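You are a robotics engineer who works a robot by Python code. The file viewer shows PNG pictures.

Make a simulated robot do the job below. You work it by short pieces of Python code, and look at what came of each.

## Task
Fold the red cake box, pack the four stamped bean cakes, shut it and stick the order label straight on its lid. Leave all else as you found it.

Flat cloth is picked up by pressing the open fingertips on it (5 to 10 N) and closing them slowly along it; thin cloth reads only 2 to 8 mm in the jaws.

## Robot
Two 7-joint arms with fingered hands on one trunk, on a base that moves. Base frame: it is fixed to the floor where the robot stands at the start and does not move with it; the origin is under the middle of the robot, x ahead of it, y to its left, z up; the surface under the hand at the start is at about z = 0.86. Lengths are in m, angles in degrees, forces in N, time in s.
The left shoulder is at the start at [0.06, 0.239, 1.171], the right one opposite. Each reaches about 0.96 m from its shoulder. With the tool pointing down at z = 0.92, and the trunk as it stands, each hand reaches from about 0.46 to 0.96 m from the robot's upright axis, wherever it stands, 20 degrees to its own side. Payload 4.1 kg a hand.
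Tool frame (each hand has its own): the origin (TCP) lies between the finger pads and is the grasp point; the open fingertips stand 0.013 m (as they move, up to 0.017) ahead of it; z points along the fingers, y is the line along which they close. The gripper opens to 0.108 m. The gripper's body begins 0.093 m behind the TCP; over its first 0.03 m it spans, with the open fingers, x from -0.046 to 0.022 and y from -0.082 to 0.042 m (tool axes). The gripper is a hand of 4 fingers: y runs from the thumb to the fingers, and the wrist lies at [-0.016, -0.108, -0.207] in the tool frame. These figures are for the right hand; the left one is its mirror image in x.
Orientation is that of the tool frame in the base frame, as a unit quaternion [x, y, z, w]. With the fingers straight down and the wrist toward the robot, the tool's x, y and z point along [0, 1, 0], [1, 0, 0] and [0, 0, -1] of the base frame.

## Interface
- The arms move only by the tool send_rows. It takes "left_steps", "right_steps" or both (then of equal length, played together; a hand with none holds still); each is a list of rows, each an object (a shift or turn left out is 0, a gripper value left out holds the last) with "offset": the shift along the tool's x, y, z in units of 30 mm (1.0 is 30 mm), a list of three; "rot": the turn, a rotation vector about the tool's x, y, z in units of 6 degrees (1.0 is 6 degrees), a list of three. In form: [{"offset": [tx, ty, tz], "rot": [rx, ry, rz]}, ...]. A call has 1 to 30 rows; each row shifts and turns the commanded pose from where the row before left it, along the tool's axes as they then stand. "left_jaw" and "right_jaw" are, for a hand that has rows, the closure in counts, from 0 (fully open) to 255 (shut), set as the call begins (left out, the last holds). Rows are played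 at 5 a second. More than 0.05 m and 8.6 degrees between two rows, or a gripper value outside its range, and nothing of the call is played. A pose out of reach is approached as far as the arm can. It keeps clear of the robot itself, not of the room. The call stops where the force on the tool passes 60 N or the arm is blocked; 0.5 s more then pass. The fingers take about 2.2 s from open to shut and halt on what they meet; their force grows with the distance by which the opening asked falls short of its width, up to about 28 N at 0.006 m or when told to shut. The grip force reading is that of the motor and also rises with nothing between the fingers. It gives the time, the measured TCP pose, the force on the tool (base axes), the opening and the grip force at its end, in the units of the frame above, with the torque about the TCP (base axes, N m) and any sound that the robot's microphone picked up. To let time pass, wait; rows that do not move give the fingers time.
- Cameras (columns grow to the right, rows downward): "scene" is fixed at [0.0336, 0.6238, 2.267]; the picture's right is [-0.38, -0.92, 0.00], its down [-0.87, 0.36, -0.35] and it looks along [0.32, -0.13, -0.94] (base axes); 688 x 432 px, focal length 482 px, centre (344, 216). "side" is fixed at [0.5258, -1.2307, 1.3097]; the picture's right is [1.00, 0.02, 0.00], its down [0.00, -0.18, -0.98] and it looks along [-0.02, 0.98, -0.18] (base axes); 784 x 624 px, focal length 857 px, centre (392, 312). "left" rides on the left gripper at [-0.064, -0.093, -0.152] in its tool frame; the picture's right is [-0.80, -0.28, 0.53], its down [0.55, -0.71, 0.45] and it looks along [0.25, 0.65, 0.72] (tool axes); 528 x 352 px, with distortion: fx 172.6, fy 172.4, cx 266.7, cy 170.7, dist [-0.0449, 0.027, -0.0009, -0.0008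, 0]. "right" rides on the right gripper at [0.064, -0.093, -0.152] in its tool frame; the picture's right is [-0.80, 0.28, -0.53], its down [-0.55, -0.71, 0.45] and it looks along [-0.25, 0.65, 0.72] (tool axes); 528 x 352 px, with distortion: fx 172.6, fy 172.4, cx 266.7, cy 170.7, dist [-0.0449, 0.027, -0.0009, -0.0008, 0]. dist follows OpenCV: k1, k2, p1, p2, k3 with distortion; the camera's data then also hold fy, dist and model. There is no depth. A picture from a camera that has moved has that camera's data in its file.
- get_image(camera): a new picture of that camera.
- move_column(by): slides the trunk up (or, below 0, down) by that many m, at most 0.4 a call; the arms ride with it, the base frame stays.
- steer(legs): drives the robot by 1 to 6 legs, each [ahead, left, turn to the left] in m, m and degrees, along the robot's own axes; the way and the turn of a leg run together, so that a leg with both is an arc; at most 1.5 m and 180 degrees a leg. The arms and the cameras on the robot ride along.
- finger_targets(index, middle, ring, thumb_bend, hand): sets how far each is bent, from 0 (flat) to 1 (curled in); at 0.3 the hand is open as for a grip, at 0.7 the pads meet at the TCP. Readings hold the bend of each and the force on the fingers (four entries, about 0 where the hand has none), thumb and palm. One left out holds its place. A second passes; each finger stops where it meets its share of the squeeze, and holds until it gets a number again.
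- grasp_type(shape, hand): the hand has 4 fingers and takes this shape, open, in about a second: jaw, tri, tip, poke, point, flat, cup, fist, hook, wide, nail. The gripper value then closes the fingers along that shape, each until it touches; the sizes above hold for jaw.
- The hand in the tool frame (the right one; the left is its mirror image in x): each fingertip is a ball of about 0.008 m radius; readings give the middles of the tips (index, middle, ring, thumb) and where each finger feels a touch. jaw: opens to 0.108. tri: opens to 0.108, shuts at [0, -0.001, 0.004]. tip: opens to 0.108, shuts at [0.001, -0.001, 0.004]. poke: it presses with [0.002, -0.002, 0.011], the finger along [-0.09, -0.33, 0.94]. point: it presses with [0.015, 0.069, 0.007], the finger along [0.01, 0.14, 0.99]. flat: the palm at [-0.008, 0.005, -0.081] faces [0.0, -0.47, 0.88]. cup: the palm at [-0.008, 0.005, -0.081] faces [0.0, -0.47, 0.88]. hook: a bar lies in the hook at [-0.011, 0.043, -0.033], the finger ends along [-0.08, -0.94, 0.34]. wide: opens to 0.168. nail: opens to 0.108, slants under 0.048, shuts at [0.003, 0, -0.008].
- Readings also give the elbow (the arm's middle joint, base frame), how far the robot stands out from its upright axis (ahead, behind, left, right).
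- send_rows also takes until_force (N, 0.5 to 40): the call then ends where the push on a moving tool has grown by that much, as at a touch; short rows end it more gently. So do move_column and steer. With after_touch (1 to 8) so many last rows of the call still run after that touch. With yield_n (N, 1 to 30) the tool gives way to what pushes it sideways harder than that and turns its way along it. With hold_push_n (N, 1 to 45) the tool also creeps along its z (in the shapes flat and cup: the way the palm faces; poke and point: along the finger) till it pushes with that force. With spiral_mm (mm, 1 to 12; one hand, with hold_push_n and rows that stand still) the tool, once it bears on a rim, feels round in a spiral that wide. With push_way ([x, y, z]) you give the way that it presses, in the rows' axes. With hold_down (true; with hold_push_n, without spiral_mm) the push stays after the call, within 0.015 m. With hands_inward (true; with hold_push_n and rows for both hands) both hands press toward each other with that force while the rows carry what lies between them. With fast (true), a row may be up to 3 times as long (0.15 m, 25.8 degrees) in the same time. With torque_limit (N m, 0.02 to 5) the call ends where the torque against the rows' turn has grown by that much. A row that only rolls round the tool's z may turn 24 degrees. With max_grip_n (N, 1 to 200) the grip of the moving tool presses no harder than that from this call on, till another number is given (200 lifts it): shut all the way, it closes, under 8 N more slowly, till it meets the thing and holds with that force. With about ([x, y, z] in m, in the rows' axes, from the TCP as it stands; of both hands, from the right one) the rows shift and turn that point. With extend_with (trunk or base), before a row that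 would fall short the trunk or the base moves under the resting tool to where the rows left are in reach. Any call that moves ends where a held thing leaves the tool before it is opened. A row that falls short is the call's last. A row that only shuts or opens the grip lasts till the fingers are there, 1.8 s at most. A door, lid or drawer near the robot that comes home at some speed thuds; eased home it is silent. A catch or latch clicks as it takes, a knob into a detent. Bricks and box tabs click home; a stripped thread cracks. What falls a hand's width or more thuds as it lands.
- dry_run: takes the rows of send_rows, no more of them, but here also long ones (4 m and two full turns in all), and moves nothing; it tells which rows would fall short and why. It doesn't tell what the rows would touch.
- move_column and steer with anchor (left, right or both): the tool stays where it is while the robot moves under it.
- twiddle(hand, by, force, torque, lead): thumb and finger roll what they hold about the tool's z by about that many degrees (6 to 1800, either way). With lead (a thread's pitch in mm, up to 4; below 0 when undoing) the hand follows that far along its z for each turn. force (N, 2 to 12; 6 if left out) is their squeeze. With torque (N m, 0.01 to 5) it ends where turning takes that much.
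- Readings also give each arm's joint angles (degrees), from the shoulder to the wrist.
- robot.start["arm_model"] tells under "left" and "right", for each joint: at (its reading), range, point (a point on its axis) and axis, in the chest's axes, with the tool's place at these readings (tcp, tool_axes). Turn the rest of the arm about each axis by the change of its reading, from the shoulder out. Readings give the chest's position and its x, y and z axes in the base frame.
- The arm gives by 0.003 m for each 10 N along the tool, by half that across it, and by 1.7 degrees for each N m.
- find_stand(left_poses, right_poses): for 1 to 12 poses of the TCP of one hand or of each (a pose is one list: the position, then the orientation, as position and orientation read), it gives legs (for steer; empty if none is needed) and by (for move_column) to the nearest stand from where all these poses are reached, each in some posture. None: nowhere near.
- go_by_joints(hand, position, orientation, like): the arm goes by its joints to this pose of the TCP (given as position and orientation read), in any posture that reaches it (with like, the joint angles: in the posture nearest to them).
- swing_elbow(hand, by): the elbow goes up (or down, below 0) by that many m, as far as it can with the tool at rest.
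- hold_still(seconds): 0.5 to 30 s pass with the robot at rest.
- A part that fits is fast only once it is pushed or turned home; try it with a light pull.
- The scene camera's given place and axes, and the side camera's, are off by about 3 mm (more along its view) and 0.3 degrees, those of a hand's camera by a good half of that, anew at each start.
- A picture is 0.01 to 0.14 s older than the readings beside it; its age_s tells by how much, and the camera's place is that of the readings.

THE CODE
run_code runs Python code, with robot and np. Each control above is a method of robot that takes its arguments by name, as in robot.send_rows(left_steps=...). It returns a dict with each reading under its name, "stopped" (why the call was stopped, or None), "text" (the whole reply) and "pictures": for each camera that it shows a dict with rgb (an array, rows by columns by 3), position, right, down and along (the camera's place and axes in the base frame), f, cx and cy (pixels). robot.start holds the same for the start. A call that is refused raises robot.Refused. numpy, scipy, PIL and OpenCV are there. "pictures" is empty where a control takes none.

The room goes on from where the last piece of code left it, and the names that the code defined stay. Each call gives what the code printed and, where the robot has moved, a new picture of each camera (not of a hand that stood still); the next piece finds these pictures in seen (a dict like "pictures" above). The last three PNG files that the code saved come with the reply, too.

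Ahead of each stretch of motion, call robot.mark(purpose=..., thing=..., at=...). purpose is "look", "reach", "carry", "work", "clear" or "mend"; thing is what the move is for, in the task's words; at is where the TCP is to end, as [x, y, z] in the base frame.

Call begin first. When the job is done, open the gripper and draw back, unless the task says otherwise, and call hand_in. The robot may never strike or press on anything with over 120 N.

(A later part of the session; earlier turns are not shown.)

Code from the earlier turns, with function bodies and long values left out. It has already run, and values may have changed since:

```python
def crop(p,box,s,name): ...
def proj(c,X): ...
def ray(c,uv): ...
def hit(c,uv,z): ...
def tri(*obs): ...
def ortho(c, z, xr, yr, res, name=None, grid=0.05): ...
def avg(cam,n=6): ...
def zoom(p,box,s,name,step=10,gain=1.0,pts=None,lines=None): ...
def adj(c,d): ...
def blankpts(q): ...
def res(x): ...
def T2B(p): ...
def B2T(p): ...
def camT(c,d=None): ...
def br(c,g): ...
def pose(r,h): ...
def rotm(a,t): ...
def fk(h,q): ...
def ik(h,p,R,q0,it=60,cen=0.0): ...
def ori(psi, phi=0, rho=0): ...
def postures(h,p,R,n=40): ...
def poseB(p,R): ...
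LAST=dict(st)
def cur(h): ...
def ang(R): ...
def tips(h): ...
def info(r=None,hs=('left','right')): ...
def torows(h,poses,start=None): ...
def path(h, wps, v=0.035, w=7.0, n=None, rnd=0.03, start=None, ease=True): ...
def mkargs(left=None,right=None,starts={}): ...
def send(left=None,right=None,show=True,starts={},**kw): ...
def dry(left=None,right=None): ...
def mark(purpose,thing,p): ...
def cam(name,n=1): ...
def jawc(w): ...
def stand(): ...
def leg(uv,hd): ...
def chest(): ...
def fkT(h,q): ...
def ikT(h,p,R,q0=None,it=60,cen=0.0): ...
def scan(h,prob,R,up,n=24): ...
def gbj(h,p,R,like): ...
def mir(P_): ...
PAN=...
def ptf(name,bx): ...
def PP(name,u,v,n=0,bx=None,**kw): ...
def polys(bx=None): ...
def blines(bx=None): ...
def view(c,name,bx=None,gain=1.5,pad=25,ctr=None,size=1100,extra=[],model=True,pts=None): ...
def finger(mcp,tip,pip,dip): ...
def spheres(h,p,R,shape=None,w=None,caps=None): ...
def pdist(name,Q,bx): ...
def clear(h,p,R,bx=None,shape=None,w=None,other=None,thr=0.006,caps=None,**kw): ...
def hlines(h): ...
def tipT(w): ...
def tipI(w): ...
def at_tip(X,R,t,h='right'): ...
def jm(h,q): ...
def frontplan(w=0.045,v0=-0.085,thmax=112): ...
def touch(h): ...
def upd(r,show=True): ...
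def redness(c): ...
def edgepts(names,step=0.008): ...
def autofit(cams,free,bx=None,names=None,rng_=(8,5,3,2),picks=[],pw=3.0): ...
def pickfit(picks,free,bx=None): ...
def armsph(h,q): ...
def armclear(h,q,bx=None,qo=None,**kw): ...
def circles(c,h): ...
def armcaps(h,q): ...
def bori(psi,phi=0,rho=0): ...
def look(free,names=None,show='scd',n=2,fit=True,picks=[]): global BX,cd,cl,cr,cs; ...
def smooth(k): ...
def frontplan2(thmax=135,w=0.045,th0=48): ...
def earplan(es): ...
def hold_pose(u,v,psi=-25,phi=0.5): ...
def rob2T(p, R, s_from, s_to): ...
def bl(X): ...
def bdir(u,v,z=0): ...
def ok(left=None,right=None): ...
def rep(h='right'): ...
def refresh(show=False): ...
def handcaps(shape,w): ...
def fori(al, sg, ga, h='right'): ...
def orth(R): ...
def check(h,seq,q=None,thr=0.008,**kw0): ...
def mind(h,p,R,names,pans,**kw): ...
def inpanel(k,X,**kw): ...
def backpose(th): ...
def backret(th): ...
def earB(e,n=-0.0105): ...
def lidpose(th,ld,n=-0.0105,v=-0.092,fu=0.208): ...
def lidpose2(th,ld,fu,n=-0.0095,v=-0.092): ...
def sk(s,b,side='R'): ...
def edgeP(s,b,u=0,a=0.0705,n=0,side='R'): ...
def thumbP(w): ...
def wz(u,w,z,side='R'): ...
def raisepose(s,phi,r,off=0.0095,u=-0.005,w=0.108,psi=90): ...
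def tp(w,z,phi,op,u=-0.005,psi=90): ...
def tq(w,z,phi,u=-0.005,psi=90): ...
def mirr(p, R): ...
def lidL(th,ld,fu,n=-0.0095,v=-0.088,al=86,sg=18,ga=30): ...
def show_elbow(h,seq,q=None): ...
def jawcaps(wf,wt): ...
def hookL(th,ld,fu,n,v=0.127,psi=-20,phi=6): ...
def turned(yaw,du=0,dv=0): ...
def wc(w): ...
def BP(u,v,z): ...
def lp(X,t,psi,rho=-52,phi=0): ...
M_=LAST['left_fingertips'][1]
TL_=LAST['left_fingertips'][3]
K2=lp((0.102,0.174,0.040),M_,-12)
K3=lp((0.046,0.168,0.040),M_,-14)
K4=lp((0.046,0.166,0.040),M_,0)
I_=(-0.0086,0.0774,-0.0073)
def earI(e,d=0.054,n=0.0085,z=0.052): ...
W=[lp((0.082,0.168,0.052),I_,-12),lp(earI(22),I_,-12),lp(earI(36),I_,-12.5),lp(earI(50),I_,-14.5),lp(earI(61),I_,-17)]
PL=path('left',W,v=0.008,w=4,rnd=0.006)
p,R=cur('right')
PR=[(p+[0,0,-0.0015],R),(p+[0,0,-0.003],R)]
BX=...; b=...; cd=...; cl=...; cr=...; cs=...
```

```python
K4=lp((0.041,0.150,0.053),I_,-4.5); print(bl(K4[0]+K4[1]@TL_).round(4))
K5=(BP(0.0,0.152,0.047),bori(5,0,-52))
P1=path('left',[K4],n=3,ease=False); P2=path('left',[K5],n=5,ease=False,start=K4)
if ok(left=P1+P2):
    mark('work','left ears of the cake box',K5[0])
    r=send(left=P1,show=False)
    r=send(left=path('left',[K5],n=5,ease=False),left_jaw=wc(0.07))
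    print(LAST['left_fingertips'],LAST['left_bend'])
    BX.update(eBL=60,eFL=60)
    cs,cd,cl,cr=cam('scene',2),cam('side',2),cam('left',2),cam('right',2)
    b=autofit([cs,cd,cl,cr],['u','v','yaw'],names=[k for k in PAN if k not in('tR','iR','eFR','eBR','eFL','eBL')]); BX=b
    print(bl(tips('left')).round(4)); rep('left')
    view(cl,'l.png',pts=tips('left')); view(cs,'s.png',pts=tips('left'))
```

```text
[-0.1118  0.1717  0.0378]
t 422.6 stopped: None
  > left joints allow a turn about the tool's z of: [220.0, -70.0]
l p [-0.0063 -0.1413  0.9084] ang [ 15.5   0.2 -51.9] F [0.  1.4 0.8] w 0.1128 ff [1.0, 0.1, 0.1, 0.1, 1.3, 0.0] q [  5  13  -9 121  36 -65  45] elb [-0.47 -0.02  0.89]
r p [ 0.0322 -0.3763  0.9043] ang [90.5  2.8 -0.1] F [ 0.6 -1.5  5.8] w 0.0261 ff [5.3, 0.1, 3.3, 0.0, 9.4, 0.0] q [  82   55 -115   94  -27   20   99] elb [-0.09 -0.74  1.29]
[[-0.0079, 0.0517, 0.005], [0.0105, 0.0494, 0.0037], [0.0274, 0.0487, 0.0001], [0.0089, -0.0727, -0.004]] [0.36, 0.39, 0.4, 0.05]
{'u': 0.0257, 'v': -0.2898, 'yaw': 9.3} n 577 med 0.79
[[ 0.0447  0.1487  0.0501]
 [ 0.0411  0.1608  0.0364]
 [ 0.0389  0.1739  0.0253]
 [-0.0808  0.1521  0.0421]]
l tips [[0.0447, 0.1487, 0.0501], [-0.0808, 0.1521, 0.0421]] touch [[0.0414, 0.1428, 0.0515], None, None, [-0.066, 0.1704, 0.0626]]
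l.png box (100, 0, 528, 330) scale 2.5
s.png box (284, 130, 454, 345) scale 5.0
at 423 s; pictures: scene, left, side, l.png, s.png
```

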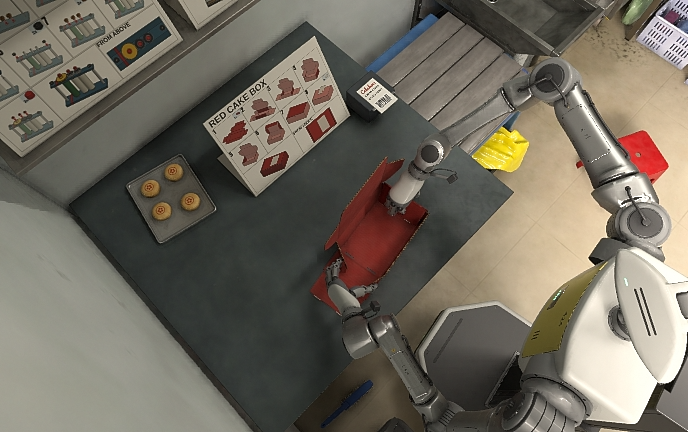

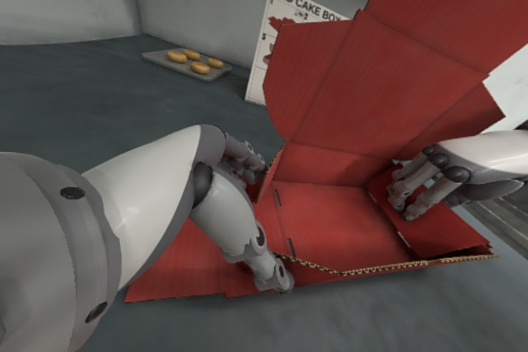

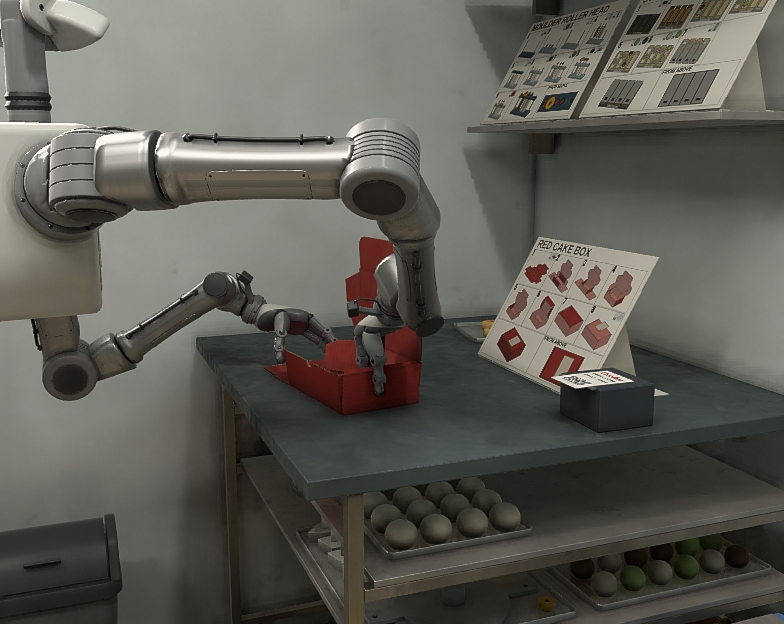

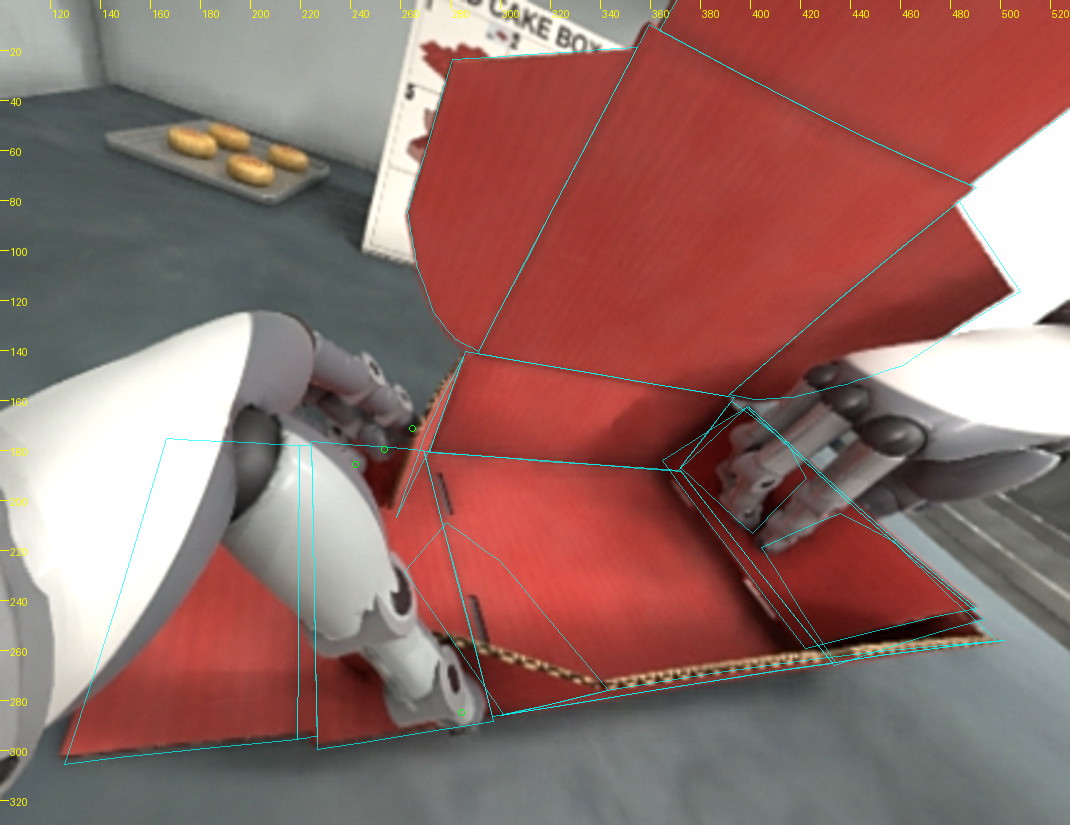

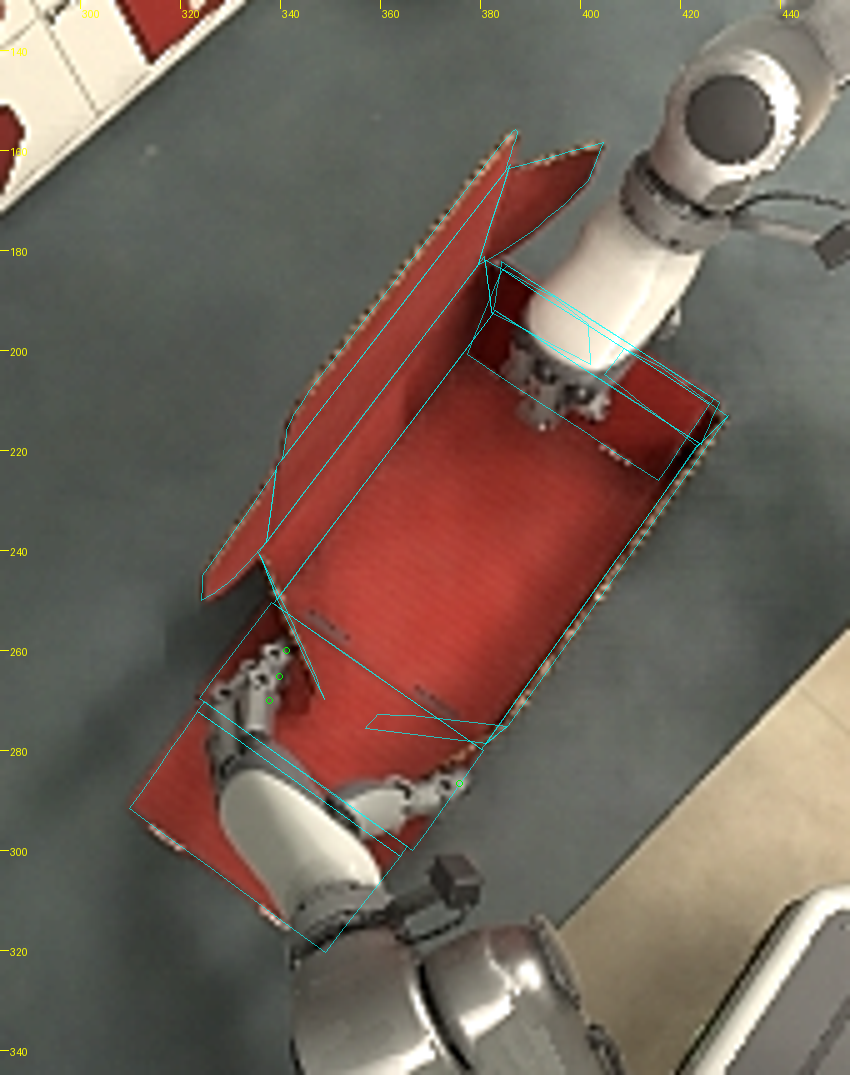

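```python
refresh(True); print(LAST['left_fingertips'],LAST['left_bend']); rep('left'); print(bl(tips('left')).round(4))
```

```text
t 423.3 stopped: None
l p [-0.0066 -0.1415  0.9087] ang [ 15.5   0.1 -52. ] F [-1.6  2.1 -0.1] w 0.099 ff [0.9, 0.2, 0.1, 0.1, 2.0, 0.1] q [  5  13  -9 121  36 -65  45] elb [-0.47 -0.02  0.89]
r p [ 0.0323 -0.3761  0.9043] ang [90.4  2.8 -0.1] F [ 1.4 -2.   4.3] w 0.0261 ff [5.6, 0.0, 3.0, 0.0, 9.4, 0.0] q [  82   55 -115   94  -27   20   99] elb [-0.09 -0.74  1.29]
[[-0.0075, 0.0459, 0.0048], [0.0103, 0.0436, 0.0036], [0.0266, 0.0422, 0.0002], [0.0078, -0.0656, -0.001]] [0.42, 0.43, 0.45, 0.37]
l tips [[0.0386, 0.1483, 0.0501], [-0.0738, 0.1498, 0.0415]] touch [[0.0352, 0.1414, 0.0518], None, None, [-0.0667, 0.1483, 0.0418]]
[[ 0.0386  0.1483  0.0501]
 [ 0.035   0.1599  0.0368]
 [ 0.0322  0.1723  0.0261]
 [-0.0738  0.1498  0.0415]]
at 423 s; pictures: scene, left, side
```

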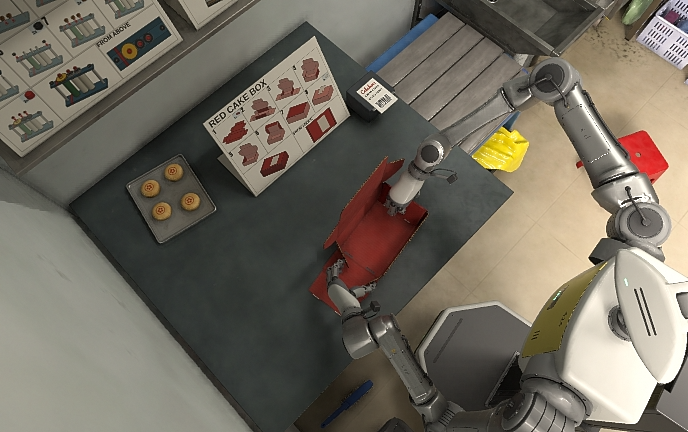

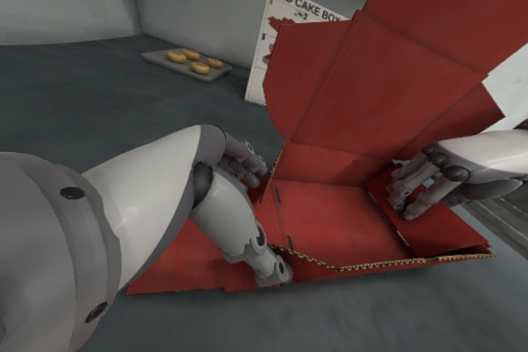

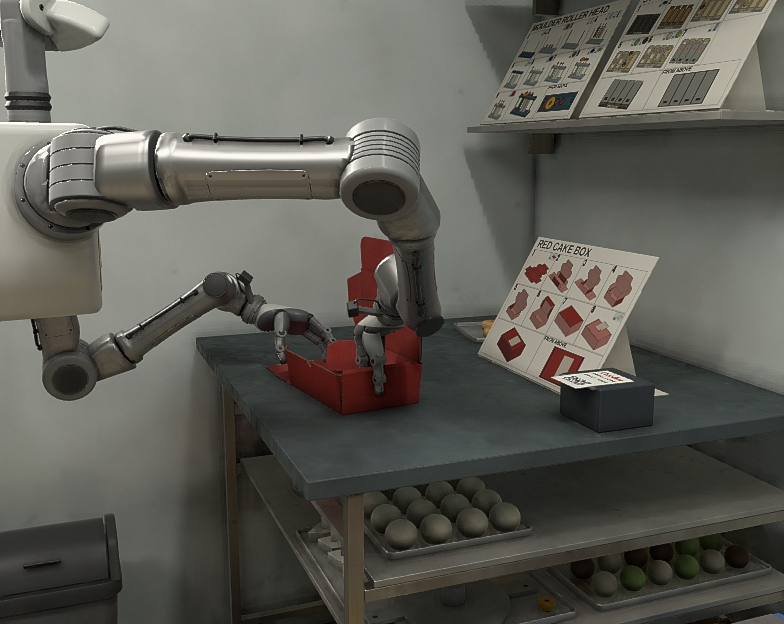

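```python
cs,cd,cl,cr=cam('scene',2),cam('side',2),cam('left',2),cam('right',2)
NM=[k for k in PAN if k not in('tR','iR','eFR','eBR','eFL','eBL')]
BX=autofit([cs,cd,cl,cr],['u','v','yaw'],names=NM)
IW=(-0.0085,0.0915,-0.020); TW=(0.0095,-0.074,-0.004)
A=lp((0.089,0.142,0.060),IW,-5,phi=-3)
for t in (IW,(0.0106,0.092,-0.0174),(0.0276,0.095,-0.023),TW,(0.0103,-0.09,-0.016)): print(bl(A[0]+A[1]@t).round(4))
# hooked index: PIP and knuckle against the wing
for t in ((-0.011,0.072,-0.062),(-0.011,0.089,-0.038),(-0.013,0.03,-0.088)): X=A[0]+A[1]@t; print(bl(X).round(3),pdist('wL',X[None],BX).round(3))
PL=path('left',[A],n=4,ease=False)
if ok(left=PL):
    mark('reach','front and back walls of the cake box',A[0])
    r=send(left=PL,left_jaw=0,show=False)
    r=upd(robot.finger_targets(hand='left',thumb_bend=0.19))
    print(LAST['left_fingertips'],LAST['left_bend'])
    BX.update(eBL=40,eFL=35)
    cs,cd,cl,cr=cam('scene',2),cam('side',2),cam('left',2),cam('right',2)
    BX=autofit([cs,cd,cl,cr],['u','v','yaw'],names=NM)
    print(bl(tips('left')).round(4)); rep('left')
    view(cl,'l.png',pts=tips('left')); view(cs,'s.png',pts=tips('left'))
```

```text
{'u': 0.0282, 'v': -0.2898, 'yaw': 7.2} n 635 med 0.65
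[0.089 0.142 0.06 ]
[0.0902 0.1516 0.0433]
[0.0948 0.166  0.0333]
[-0.076   0.1618  0.0413]
[-0.0904  0.1737  0.0486]
[0.075 0.176 0.088] [0.031]
[0.089 0.155 0.073] [0.023]
[0.036 0.2   0.107] [0.062]
t 427.5 stopped: None
l p [ 0.0074 -0.1477  0.906 ] ang [  1.9  -2.5 -52. ] F [ 0.5  0.9 -0.3] w 0.1482 ff [0.0, 0.1, 0.0, 0.1, 0.4, 0.0] q [ 13  20  -9 112  57 -68  34] elb [-0.43  0.03  0.92]
r p [ 0.0309 -0.3765  0.9037] ang [90.4  2.8  0. ] F [ 1.1 -0.9  5.2] w 0.0258 ff [6.2, 0.0, 2.3, 0.0, 9.1, 0.0] q [  82   55 -115   94  -27   20   99] elb [-0.09 -0.74  1.29]
[[-0.0089, 0.091, -0.0199], [0.0086, 0.0914, -0.0193], [0.0282, 0.0913, -0.0224], [0.0093, -0.0696, -0.0006]] [0.12, 0.14, 0.1, 0.26]
{'u': 0.0307, 'v': -0.2887, 'yaw': 6.4} n 590 med 0.77
[[ 0.0847  0.1424  0.0612]
 [ 0.0859  0.1527  0.047 ]
 [ 0.0871  0.1671  0.0335]
 [-0.0759  0.1569  0.0393]]
l tips [[0.0847, 0.1424, 0.0612], [-0.0759, 0.1569, 0.0393]] touch [None, None, None, [-0.0534, 0.1712, 0.0633]]
l.png box (95, 0, 528, 352) scale 2.5
s.png box (280, 129, 454, 342) scale 5.0
at 428 s; pictures: scene, left, side, l.png, s.png
```

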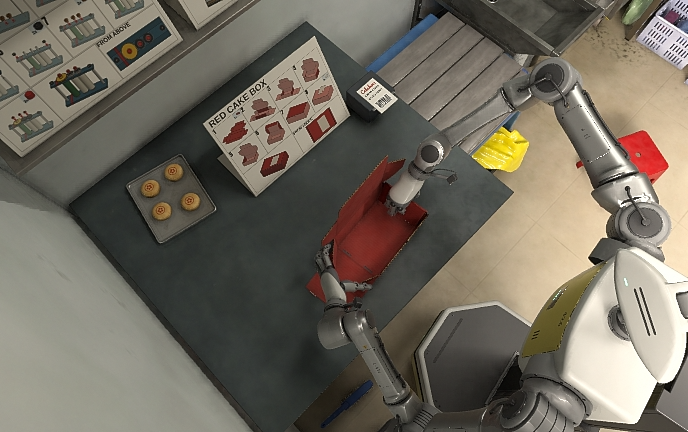

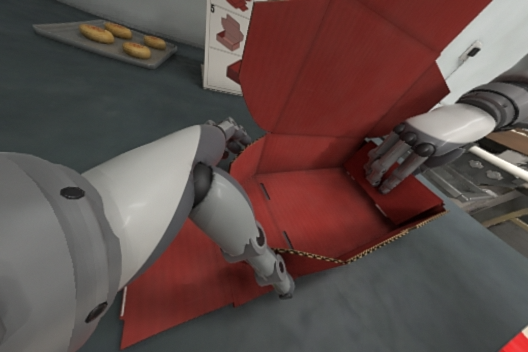

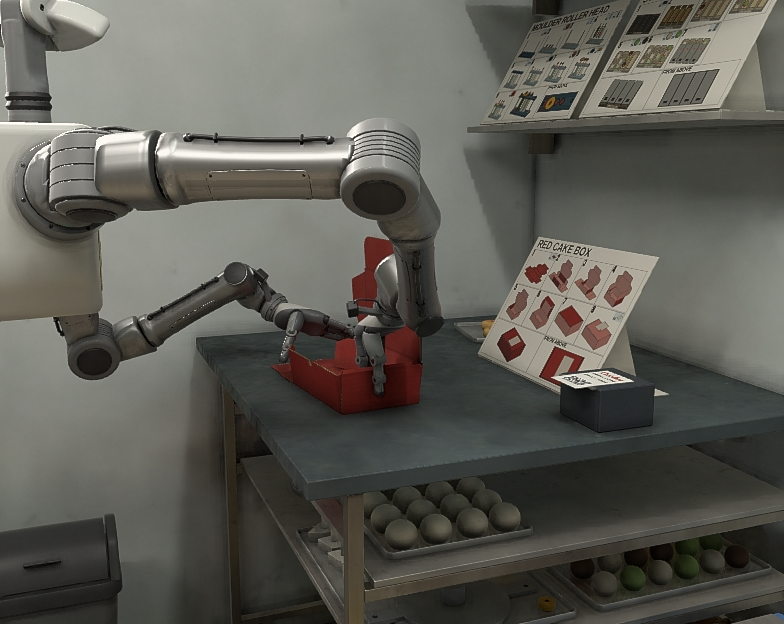

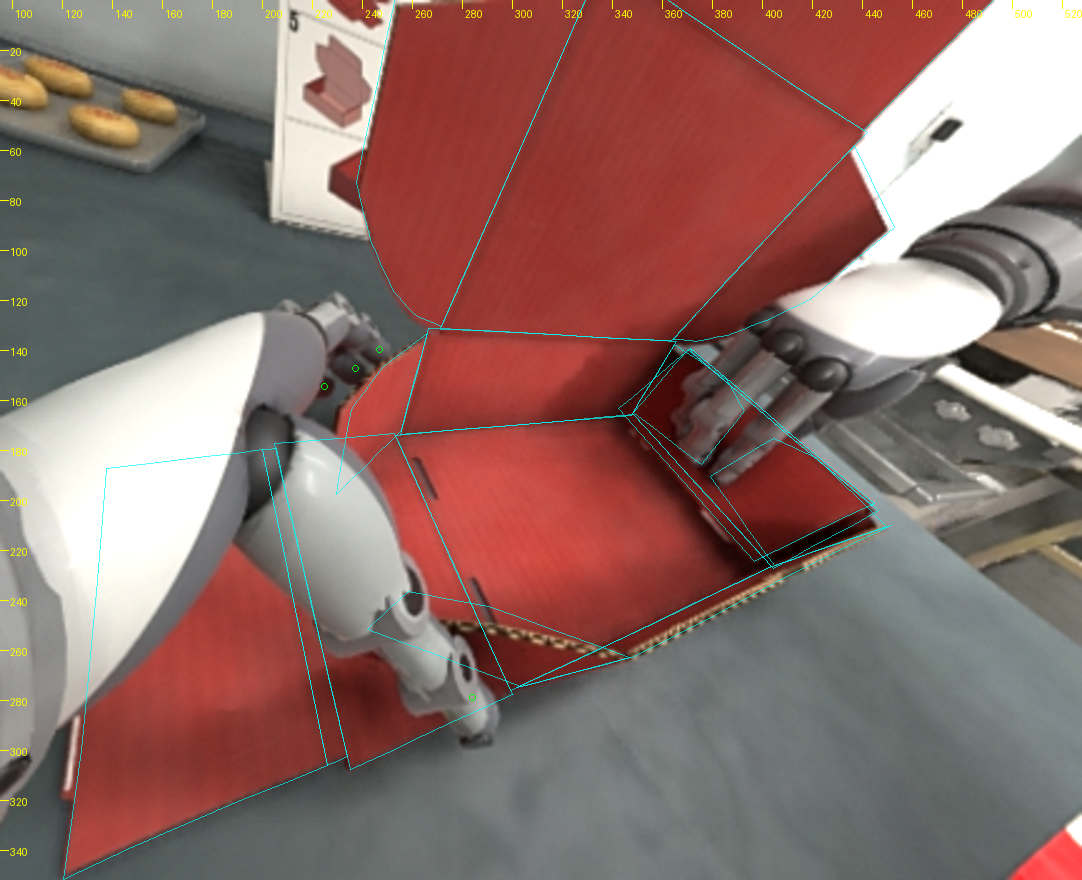

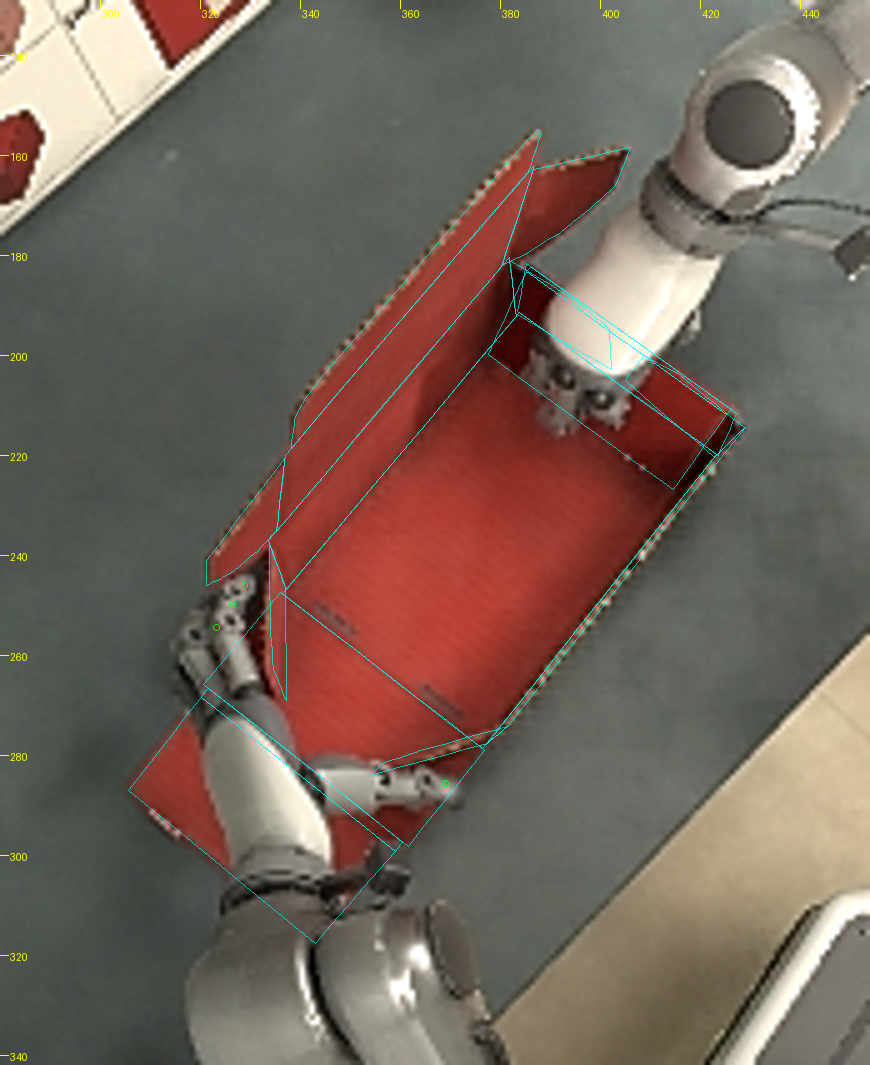

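```python
def two(tI,tT,I,T,slope):
    # left-hand pose that puts the tool points tI,tT on the line I-T (blank frame), tool z sloping down by `slope` toward -v
    tI,tT=np.array(tI),np.array(tT); a=(tI-tT)/np.linalg.norm(tI-tT); z=np.array([0,0,1.]); b=z-a*(a@z); b/=np.linalg.norm(b)
    I,T=BP(*I),BP(*T); A=(I-T)/np.linalg.norm(I-T); Z=bdir(0,-np.cos(np.radians(slope)),-np.sin(np.radians(slope))); B=Z-A*(A@Z); B/=np.linalg.norm(B)
    R=np.c_[A,B,np.cross(A,B)]@np.c_[a,b,np.cross(a,b)].T
    return ((I+T)/2-R@(tI+tT)/2,R)
F_=LAST['left_fingertips']
A1=two(F_[0],F_[3],(0.084,0.139,0.058),(-0.079,0.143,0.055),38)
A2=two(F_[0],F_[3],(0.083,0.129,0.057),(-0.080,0.132,0.056),38)
for t in F_: print(bl(A2[0]+A2[1]@t).round(4))
for t in ((-0.011,0.072,-0.062),(-0.011,0.089,-0.038),(-0.013,0.03,-0.088)): X=A2[0]+A2[1]@t; print(bl(X).round(3),pdist('wL',X[None],BX).round(3))
PL=path('left',[A1,A2],v=0.005,w=3,rnd=0.004); print(len(PL))
if ok(left=PL):
    mark('work','front and back walls of the cake box',A2[0])
    r=send(left=PL,until_force=5.5)
    BX.update(eBL=52,eFL=52)
    cs,cd,cl,cr=cam('scene',2),cam('side',2),cam('left',2),cam('right',2)
    BX=autofit([cs,cd,cl,cr],['u','v','yaw'],names=NM)
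    print(bl(tips('left')).round(4)); rep('left'); rep()
    view(cl,'l.png',pts=tips('left')); view(cs,'s.png',pts=tips('left')); zoom(cr,(165,150,295,270),8,'r.png',step=10,gain=1.8)
```

```text
[0.0829 0.129  0.057 ]
[0.0815 0.1394 0.043 ]
[0.0799 0.1541 0.0297]
[-0.0799  0.132   0.056 ]
[0.07  0.161 0.087] [0.024]
[0.083 0.142 0.07 ] [0.018]
[0.032 0.182 0.111] [0.056]
6
t 429.6 stopped: None
  > left joints allow a turn about the tool's z of: [210.0, -120.0]
l p [ 0.0058 -0.1676  0.9131] ang [ 14.9 -14.1 -50.7] F [-1.   1.4  0.3] w 0.1584 ff [0.8, 0.0, 0.1, 0.0, 1.5, 0.0] q [ 14  18 -12 115  50 -73  46] elb [-0.42  0.02  0.92]
r p [ 0.0308 -0.3764  0.9036] ang [90.4  2.8 -0.1] F [ 1.6 -1.6  4.1] w 0.0258 ff [6.0, 0.1, 2.2, 0.0, 9.0, 0.0] q [  82   55 -115   94  -27   20   99] elb [-0.09 -0.74  1.29]
{'u': 0.0308, 'v': -0.2889, 'yaw': 6.4} n 556 med 0.73
[[ 0.0829  0.1289  0.0568]
 [ 0.0806  0.1399  0.0426]
 [ 0.079   0.1546  0.0294]
 [-0.0907  0.1383  0.0607]]
l tips [[0.0829, 0.1289, 0.0568], [-0.0907, 0.1383, 0.0607]] touch [[0.0777, 0.126, 0.0572], None, None, [-0.0655, 0.1445, 0.0703]]
r tips [[-0.0183, -0.0869, 0.0386], [-0.0096, -0.1271, 0.0363]] touch [[-0.018, -0.0922, 0.0363], None, [0.019, -0.0923, 0.0387], [-0.0094, -0.1217, 0.0358]]
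l.png box (66, 0, 528, 352) scale 2.5
s.png box (280, 129, 454, 342) scale 5.0
at 430 s; pictures: scene, left, side, l.png, s.png, r.png
```

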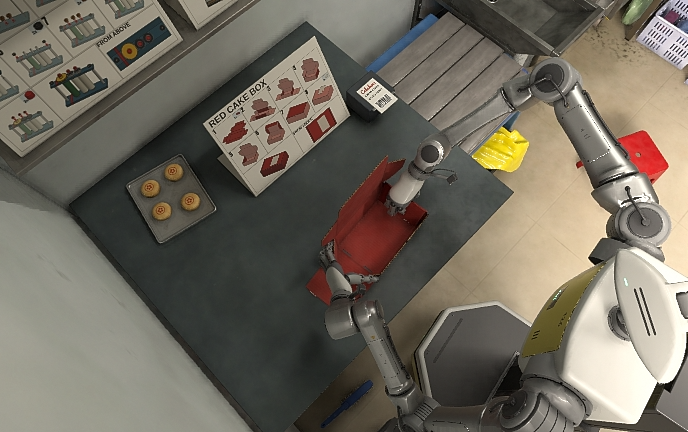

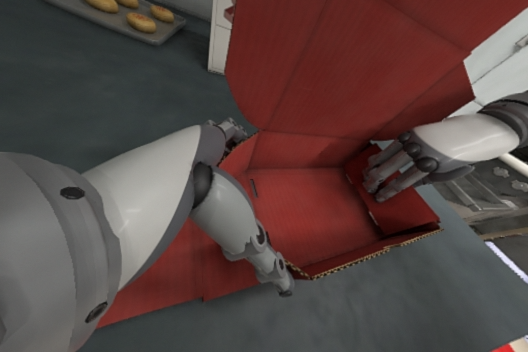

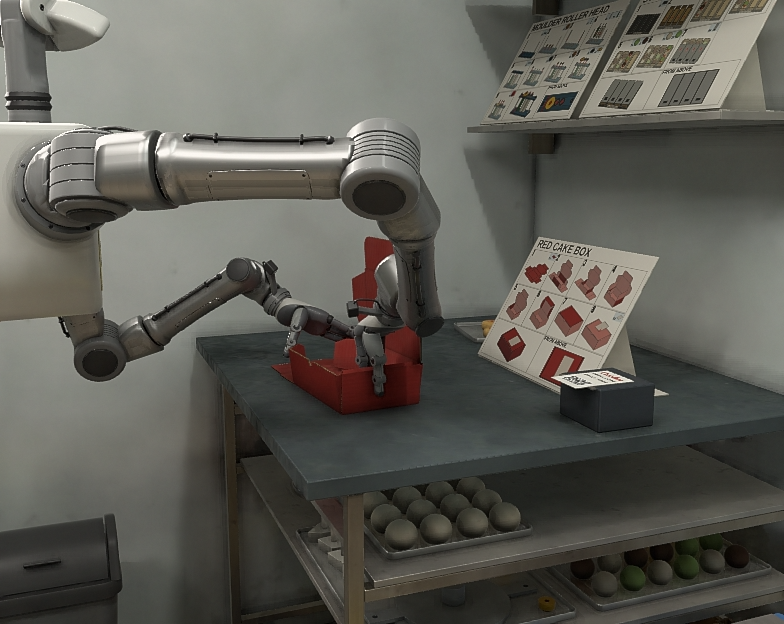

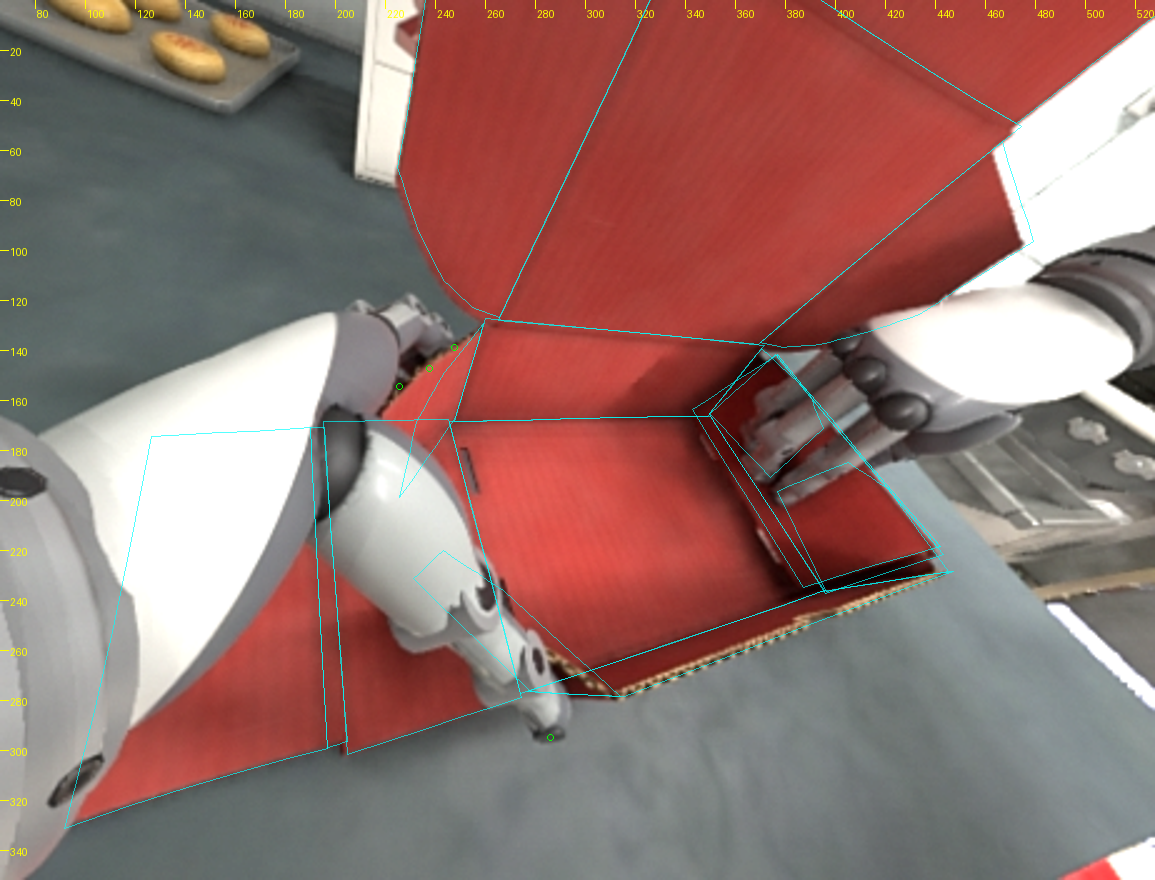

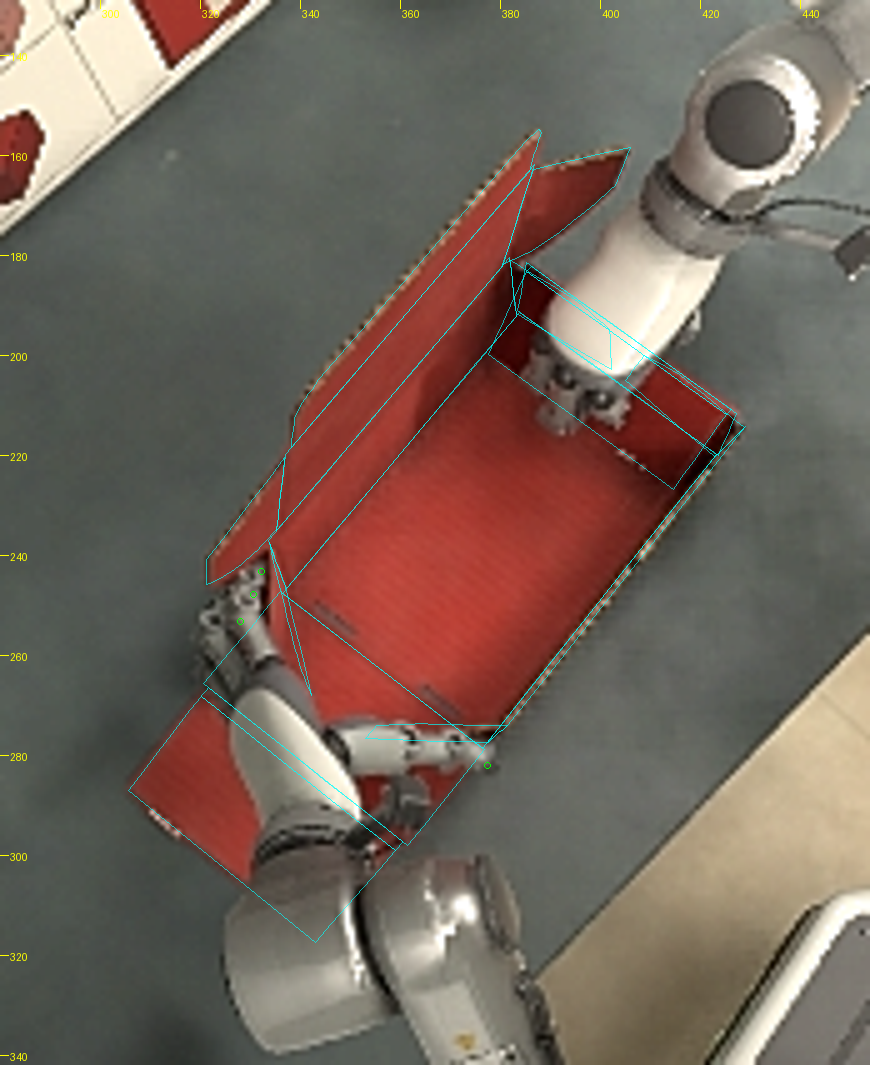

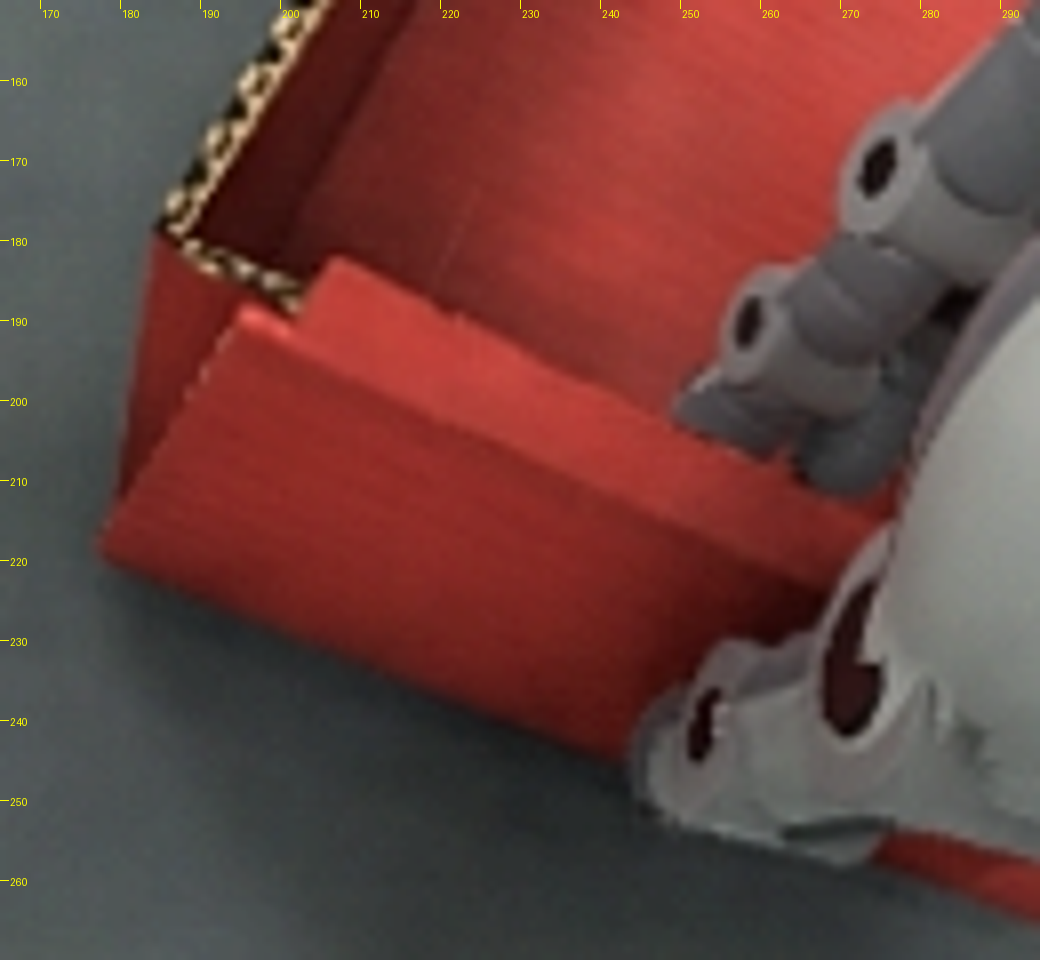

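```python
print(LAST['left_fingertips'],LAST['left_bend'])
p,R=cur('left')
r=send(left=[(p+bdir(-0.001,-0.002),R),(p+bdir(-0.002,-0.004),R)],show=False)
r=upd(robot.finger_targets(hand='left',thumb_bend=0.29)); rep('left')
r=upd(robot.finger_targets(hand='right',thumb_bend=0.43)); rep('left'); rep()
print(LAST['left_fingertips'],LAST['left_bend']); print(LAST['right_fingertips'],LAST['right_bend'])
cs,cd,cl,cr=cam('scene',2),cam('side',2),cam('left',2),cam('right',2)
view(cl,'l.png',pts=tips('left')); view(cd,'d.png',model=False); zoom(cr,(165,150,295,270),8,'r.png',step=10,gain=1.8)
```

```text
[[-0.0095, 0.092, -0.0197], [0.0086, 0.0914, -0.0193], [0.0282, 0.0913, -0.0224], [0.0097, -0.0804, -0.007]] [0.11, 0.14, 0.1, 0.12]
t 431.8 stopped: None
l p [ 0.0032 -0.1707  0.9131] ang [ 15.7 -15.2 -50.9] F [-1.8  6.1  1.9] w 0.1301 ff [1.4, 0.1, 0.1, 0.0, 4.4, 0.0] q [ 14  18 -12 115  50 -74  47] elb [-0.42  0.02  0.92]
r p [ 0.032  -0.3782  0.904 ] ang [90.4  2.7 -0.1] F [ 0.8 -4.9  3.9] w 0.0261 ff [5.2, 0.0, 1.0, 0.1, 10.7, 0.0] q [  82   55 -115   94  -27   20   99] elb [-0.09 -0.74  1.29]
l tips [[0.08, 0.1259, 0.0557], [-0.0649, 0.1223, 0.0525]] touch [[0.0757, 0.1217, 0.0556], None, None, [-0.0657, 0.1162, 0.0518]]
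t 433.1 stopped: None
l p [ 0.0058 -0.1722  0.9123] ang [ 15.5 -14.8 -50.8] F [-1.2  0.6  0.6] w 0.1396 ff [0.6, 0.1, 0.1, 0.1, 0.0, 0.1] q [ 14  18 -12 115  49 -74  47] elb [-0.42  0.02  0.92]
r p [ 0.0314 -0.3764  0.9021] ang [90.6  2.9  0.1] F [ 0.4 -1.5 -0.4] w 0.0381 ff [0.6, 0.1, 0.2, 0.1, 1.7, 0.0] q [  82   55 -115   94  -27   20   98] elb [-0.09 -0.74  1.29]
l tips [[0.0811, 0.1241, 0.054], [-0.0745, 0.1244, 0.0529]] touch [[0.0751, 0.1196, 0.0551], None, None, None]
r tips [[-0.0178, -0.0869, 0.037], [-0.0074, -0.1382, 0.0355]] touch [[-0.0181, -0.0925, 0.0333], None, None, [-0.0111, -0.1321, 0.073]]
[[-0.0086, 0.0909, -0.0186], [0.0086, 0.0914, -0.0193], [0.0282, 0.0913, -0.0224], [0.0081, -0.0623, 0.0026]] [0.12, 0.14, 0.1, 0.23]
[[0.0086, -0.001, 0.0035], [-0.0084, 0.007, 0.0028], [-0.0271, 0.0004, 0.0013], [-0.0069, -0.051, 0.0024]] [0.71, 0.7, 0.71, 0.41]
l.png box (57, 0, 528, 352) scale 2.5
d.png box (245, 210, 448, 439) scale 5.0
at 433 s; pictures: scene, right, left, side, l.png, d.png, r.png
```

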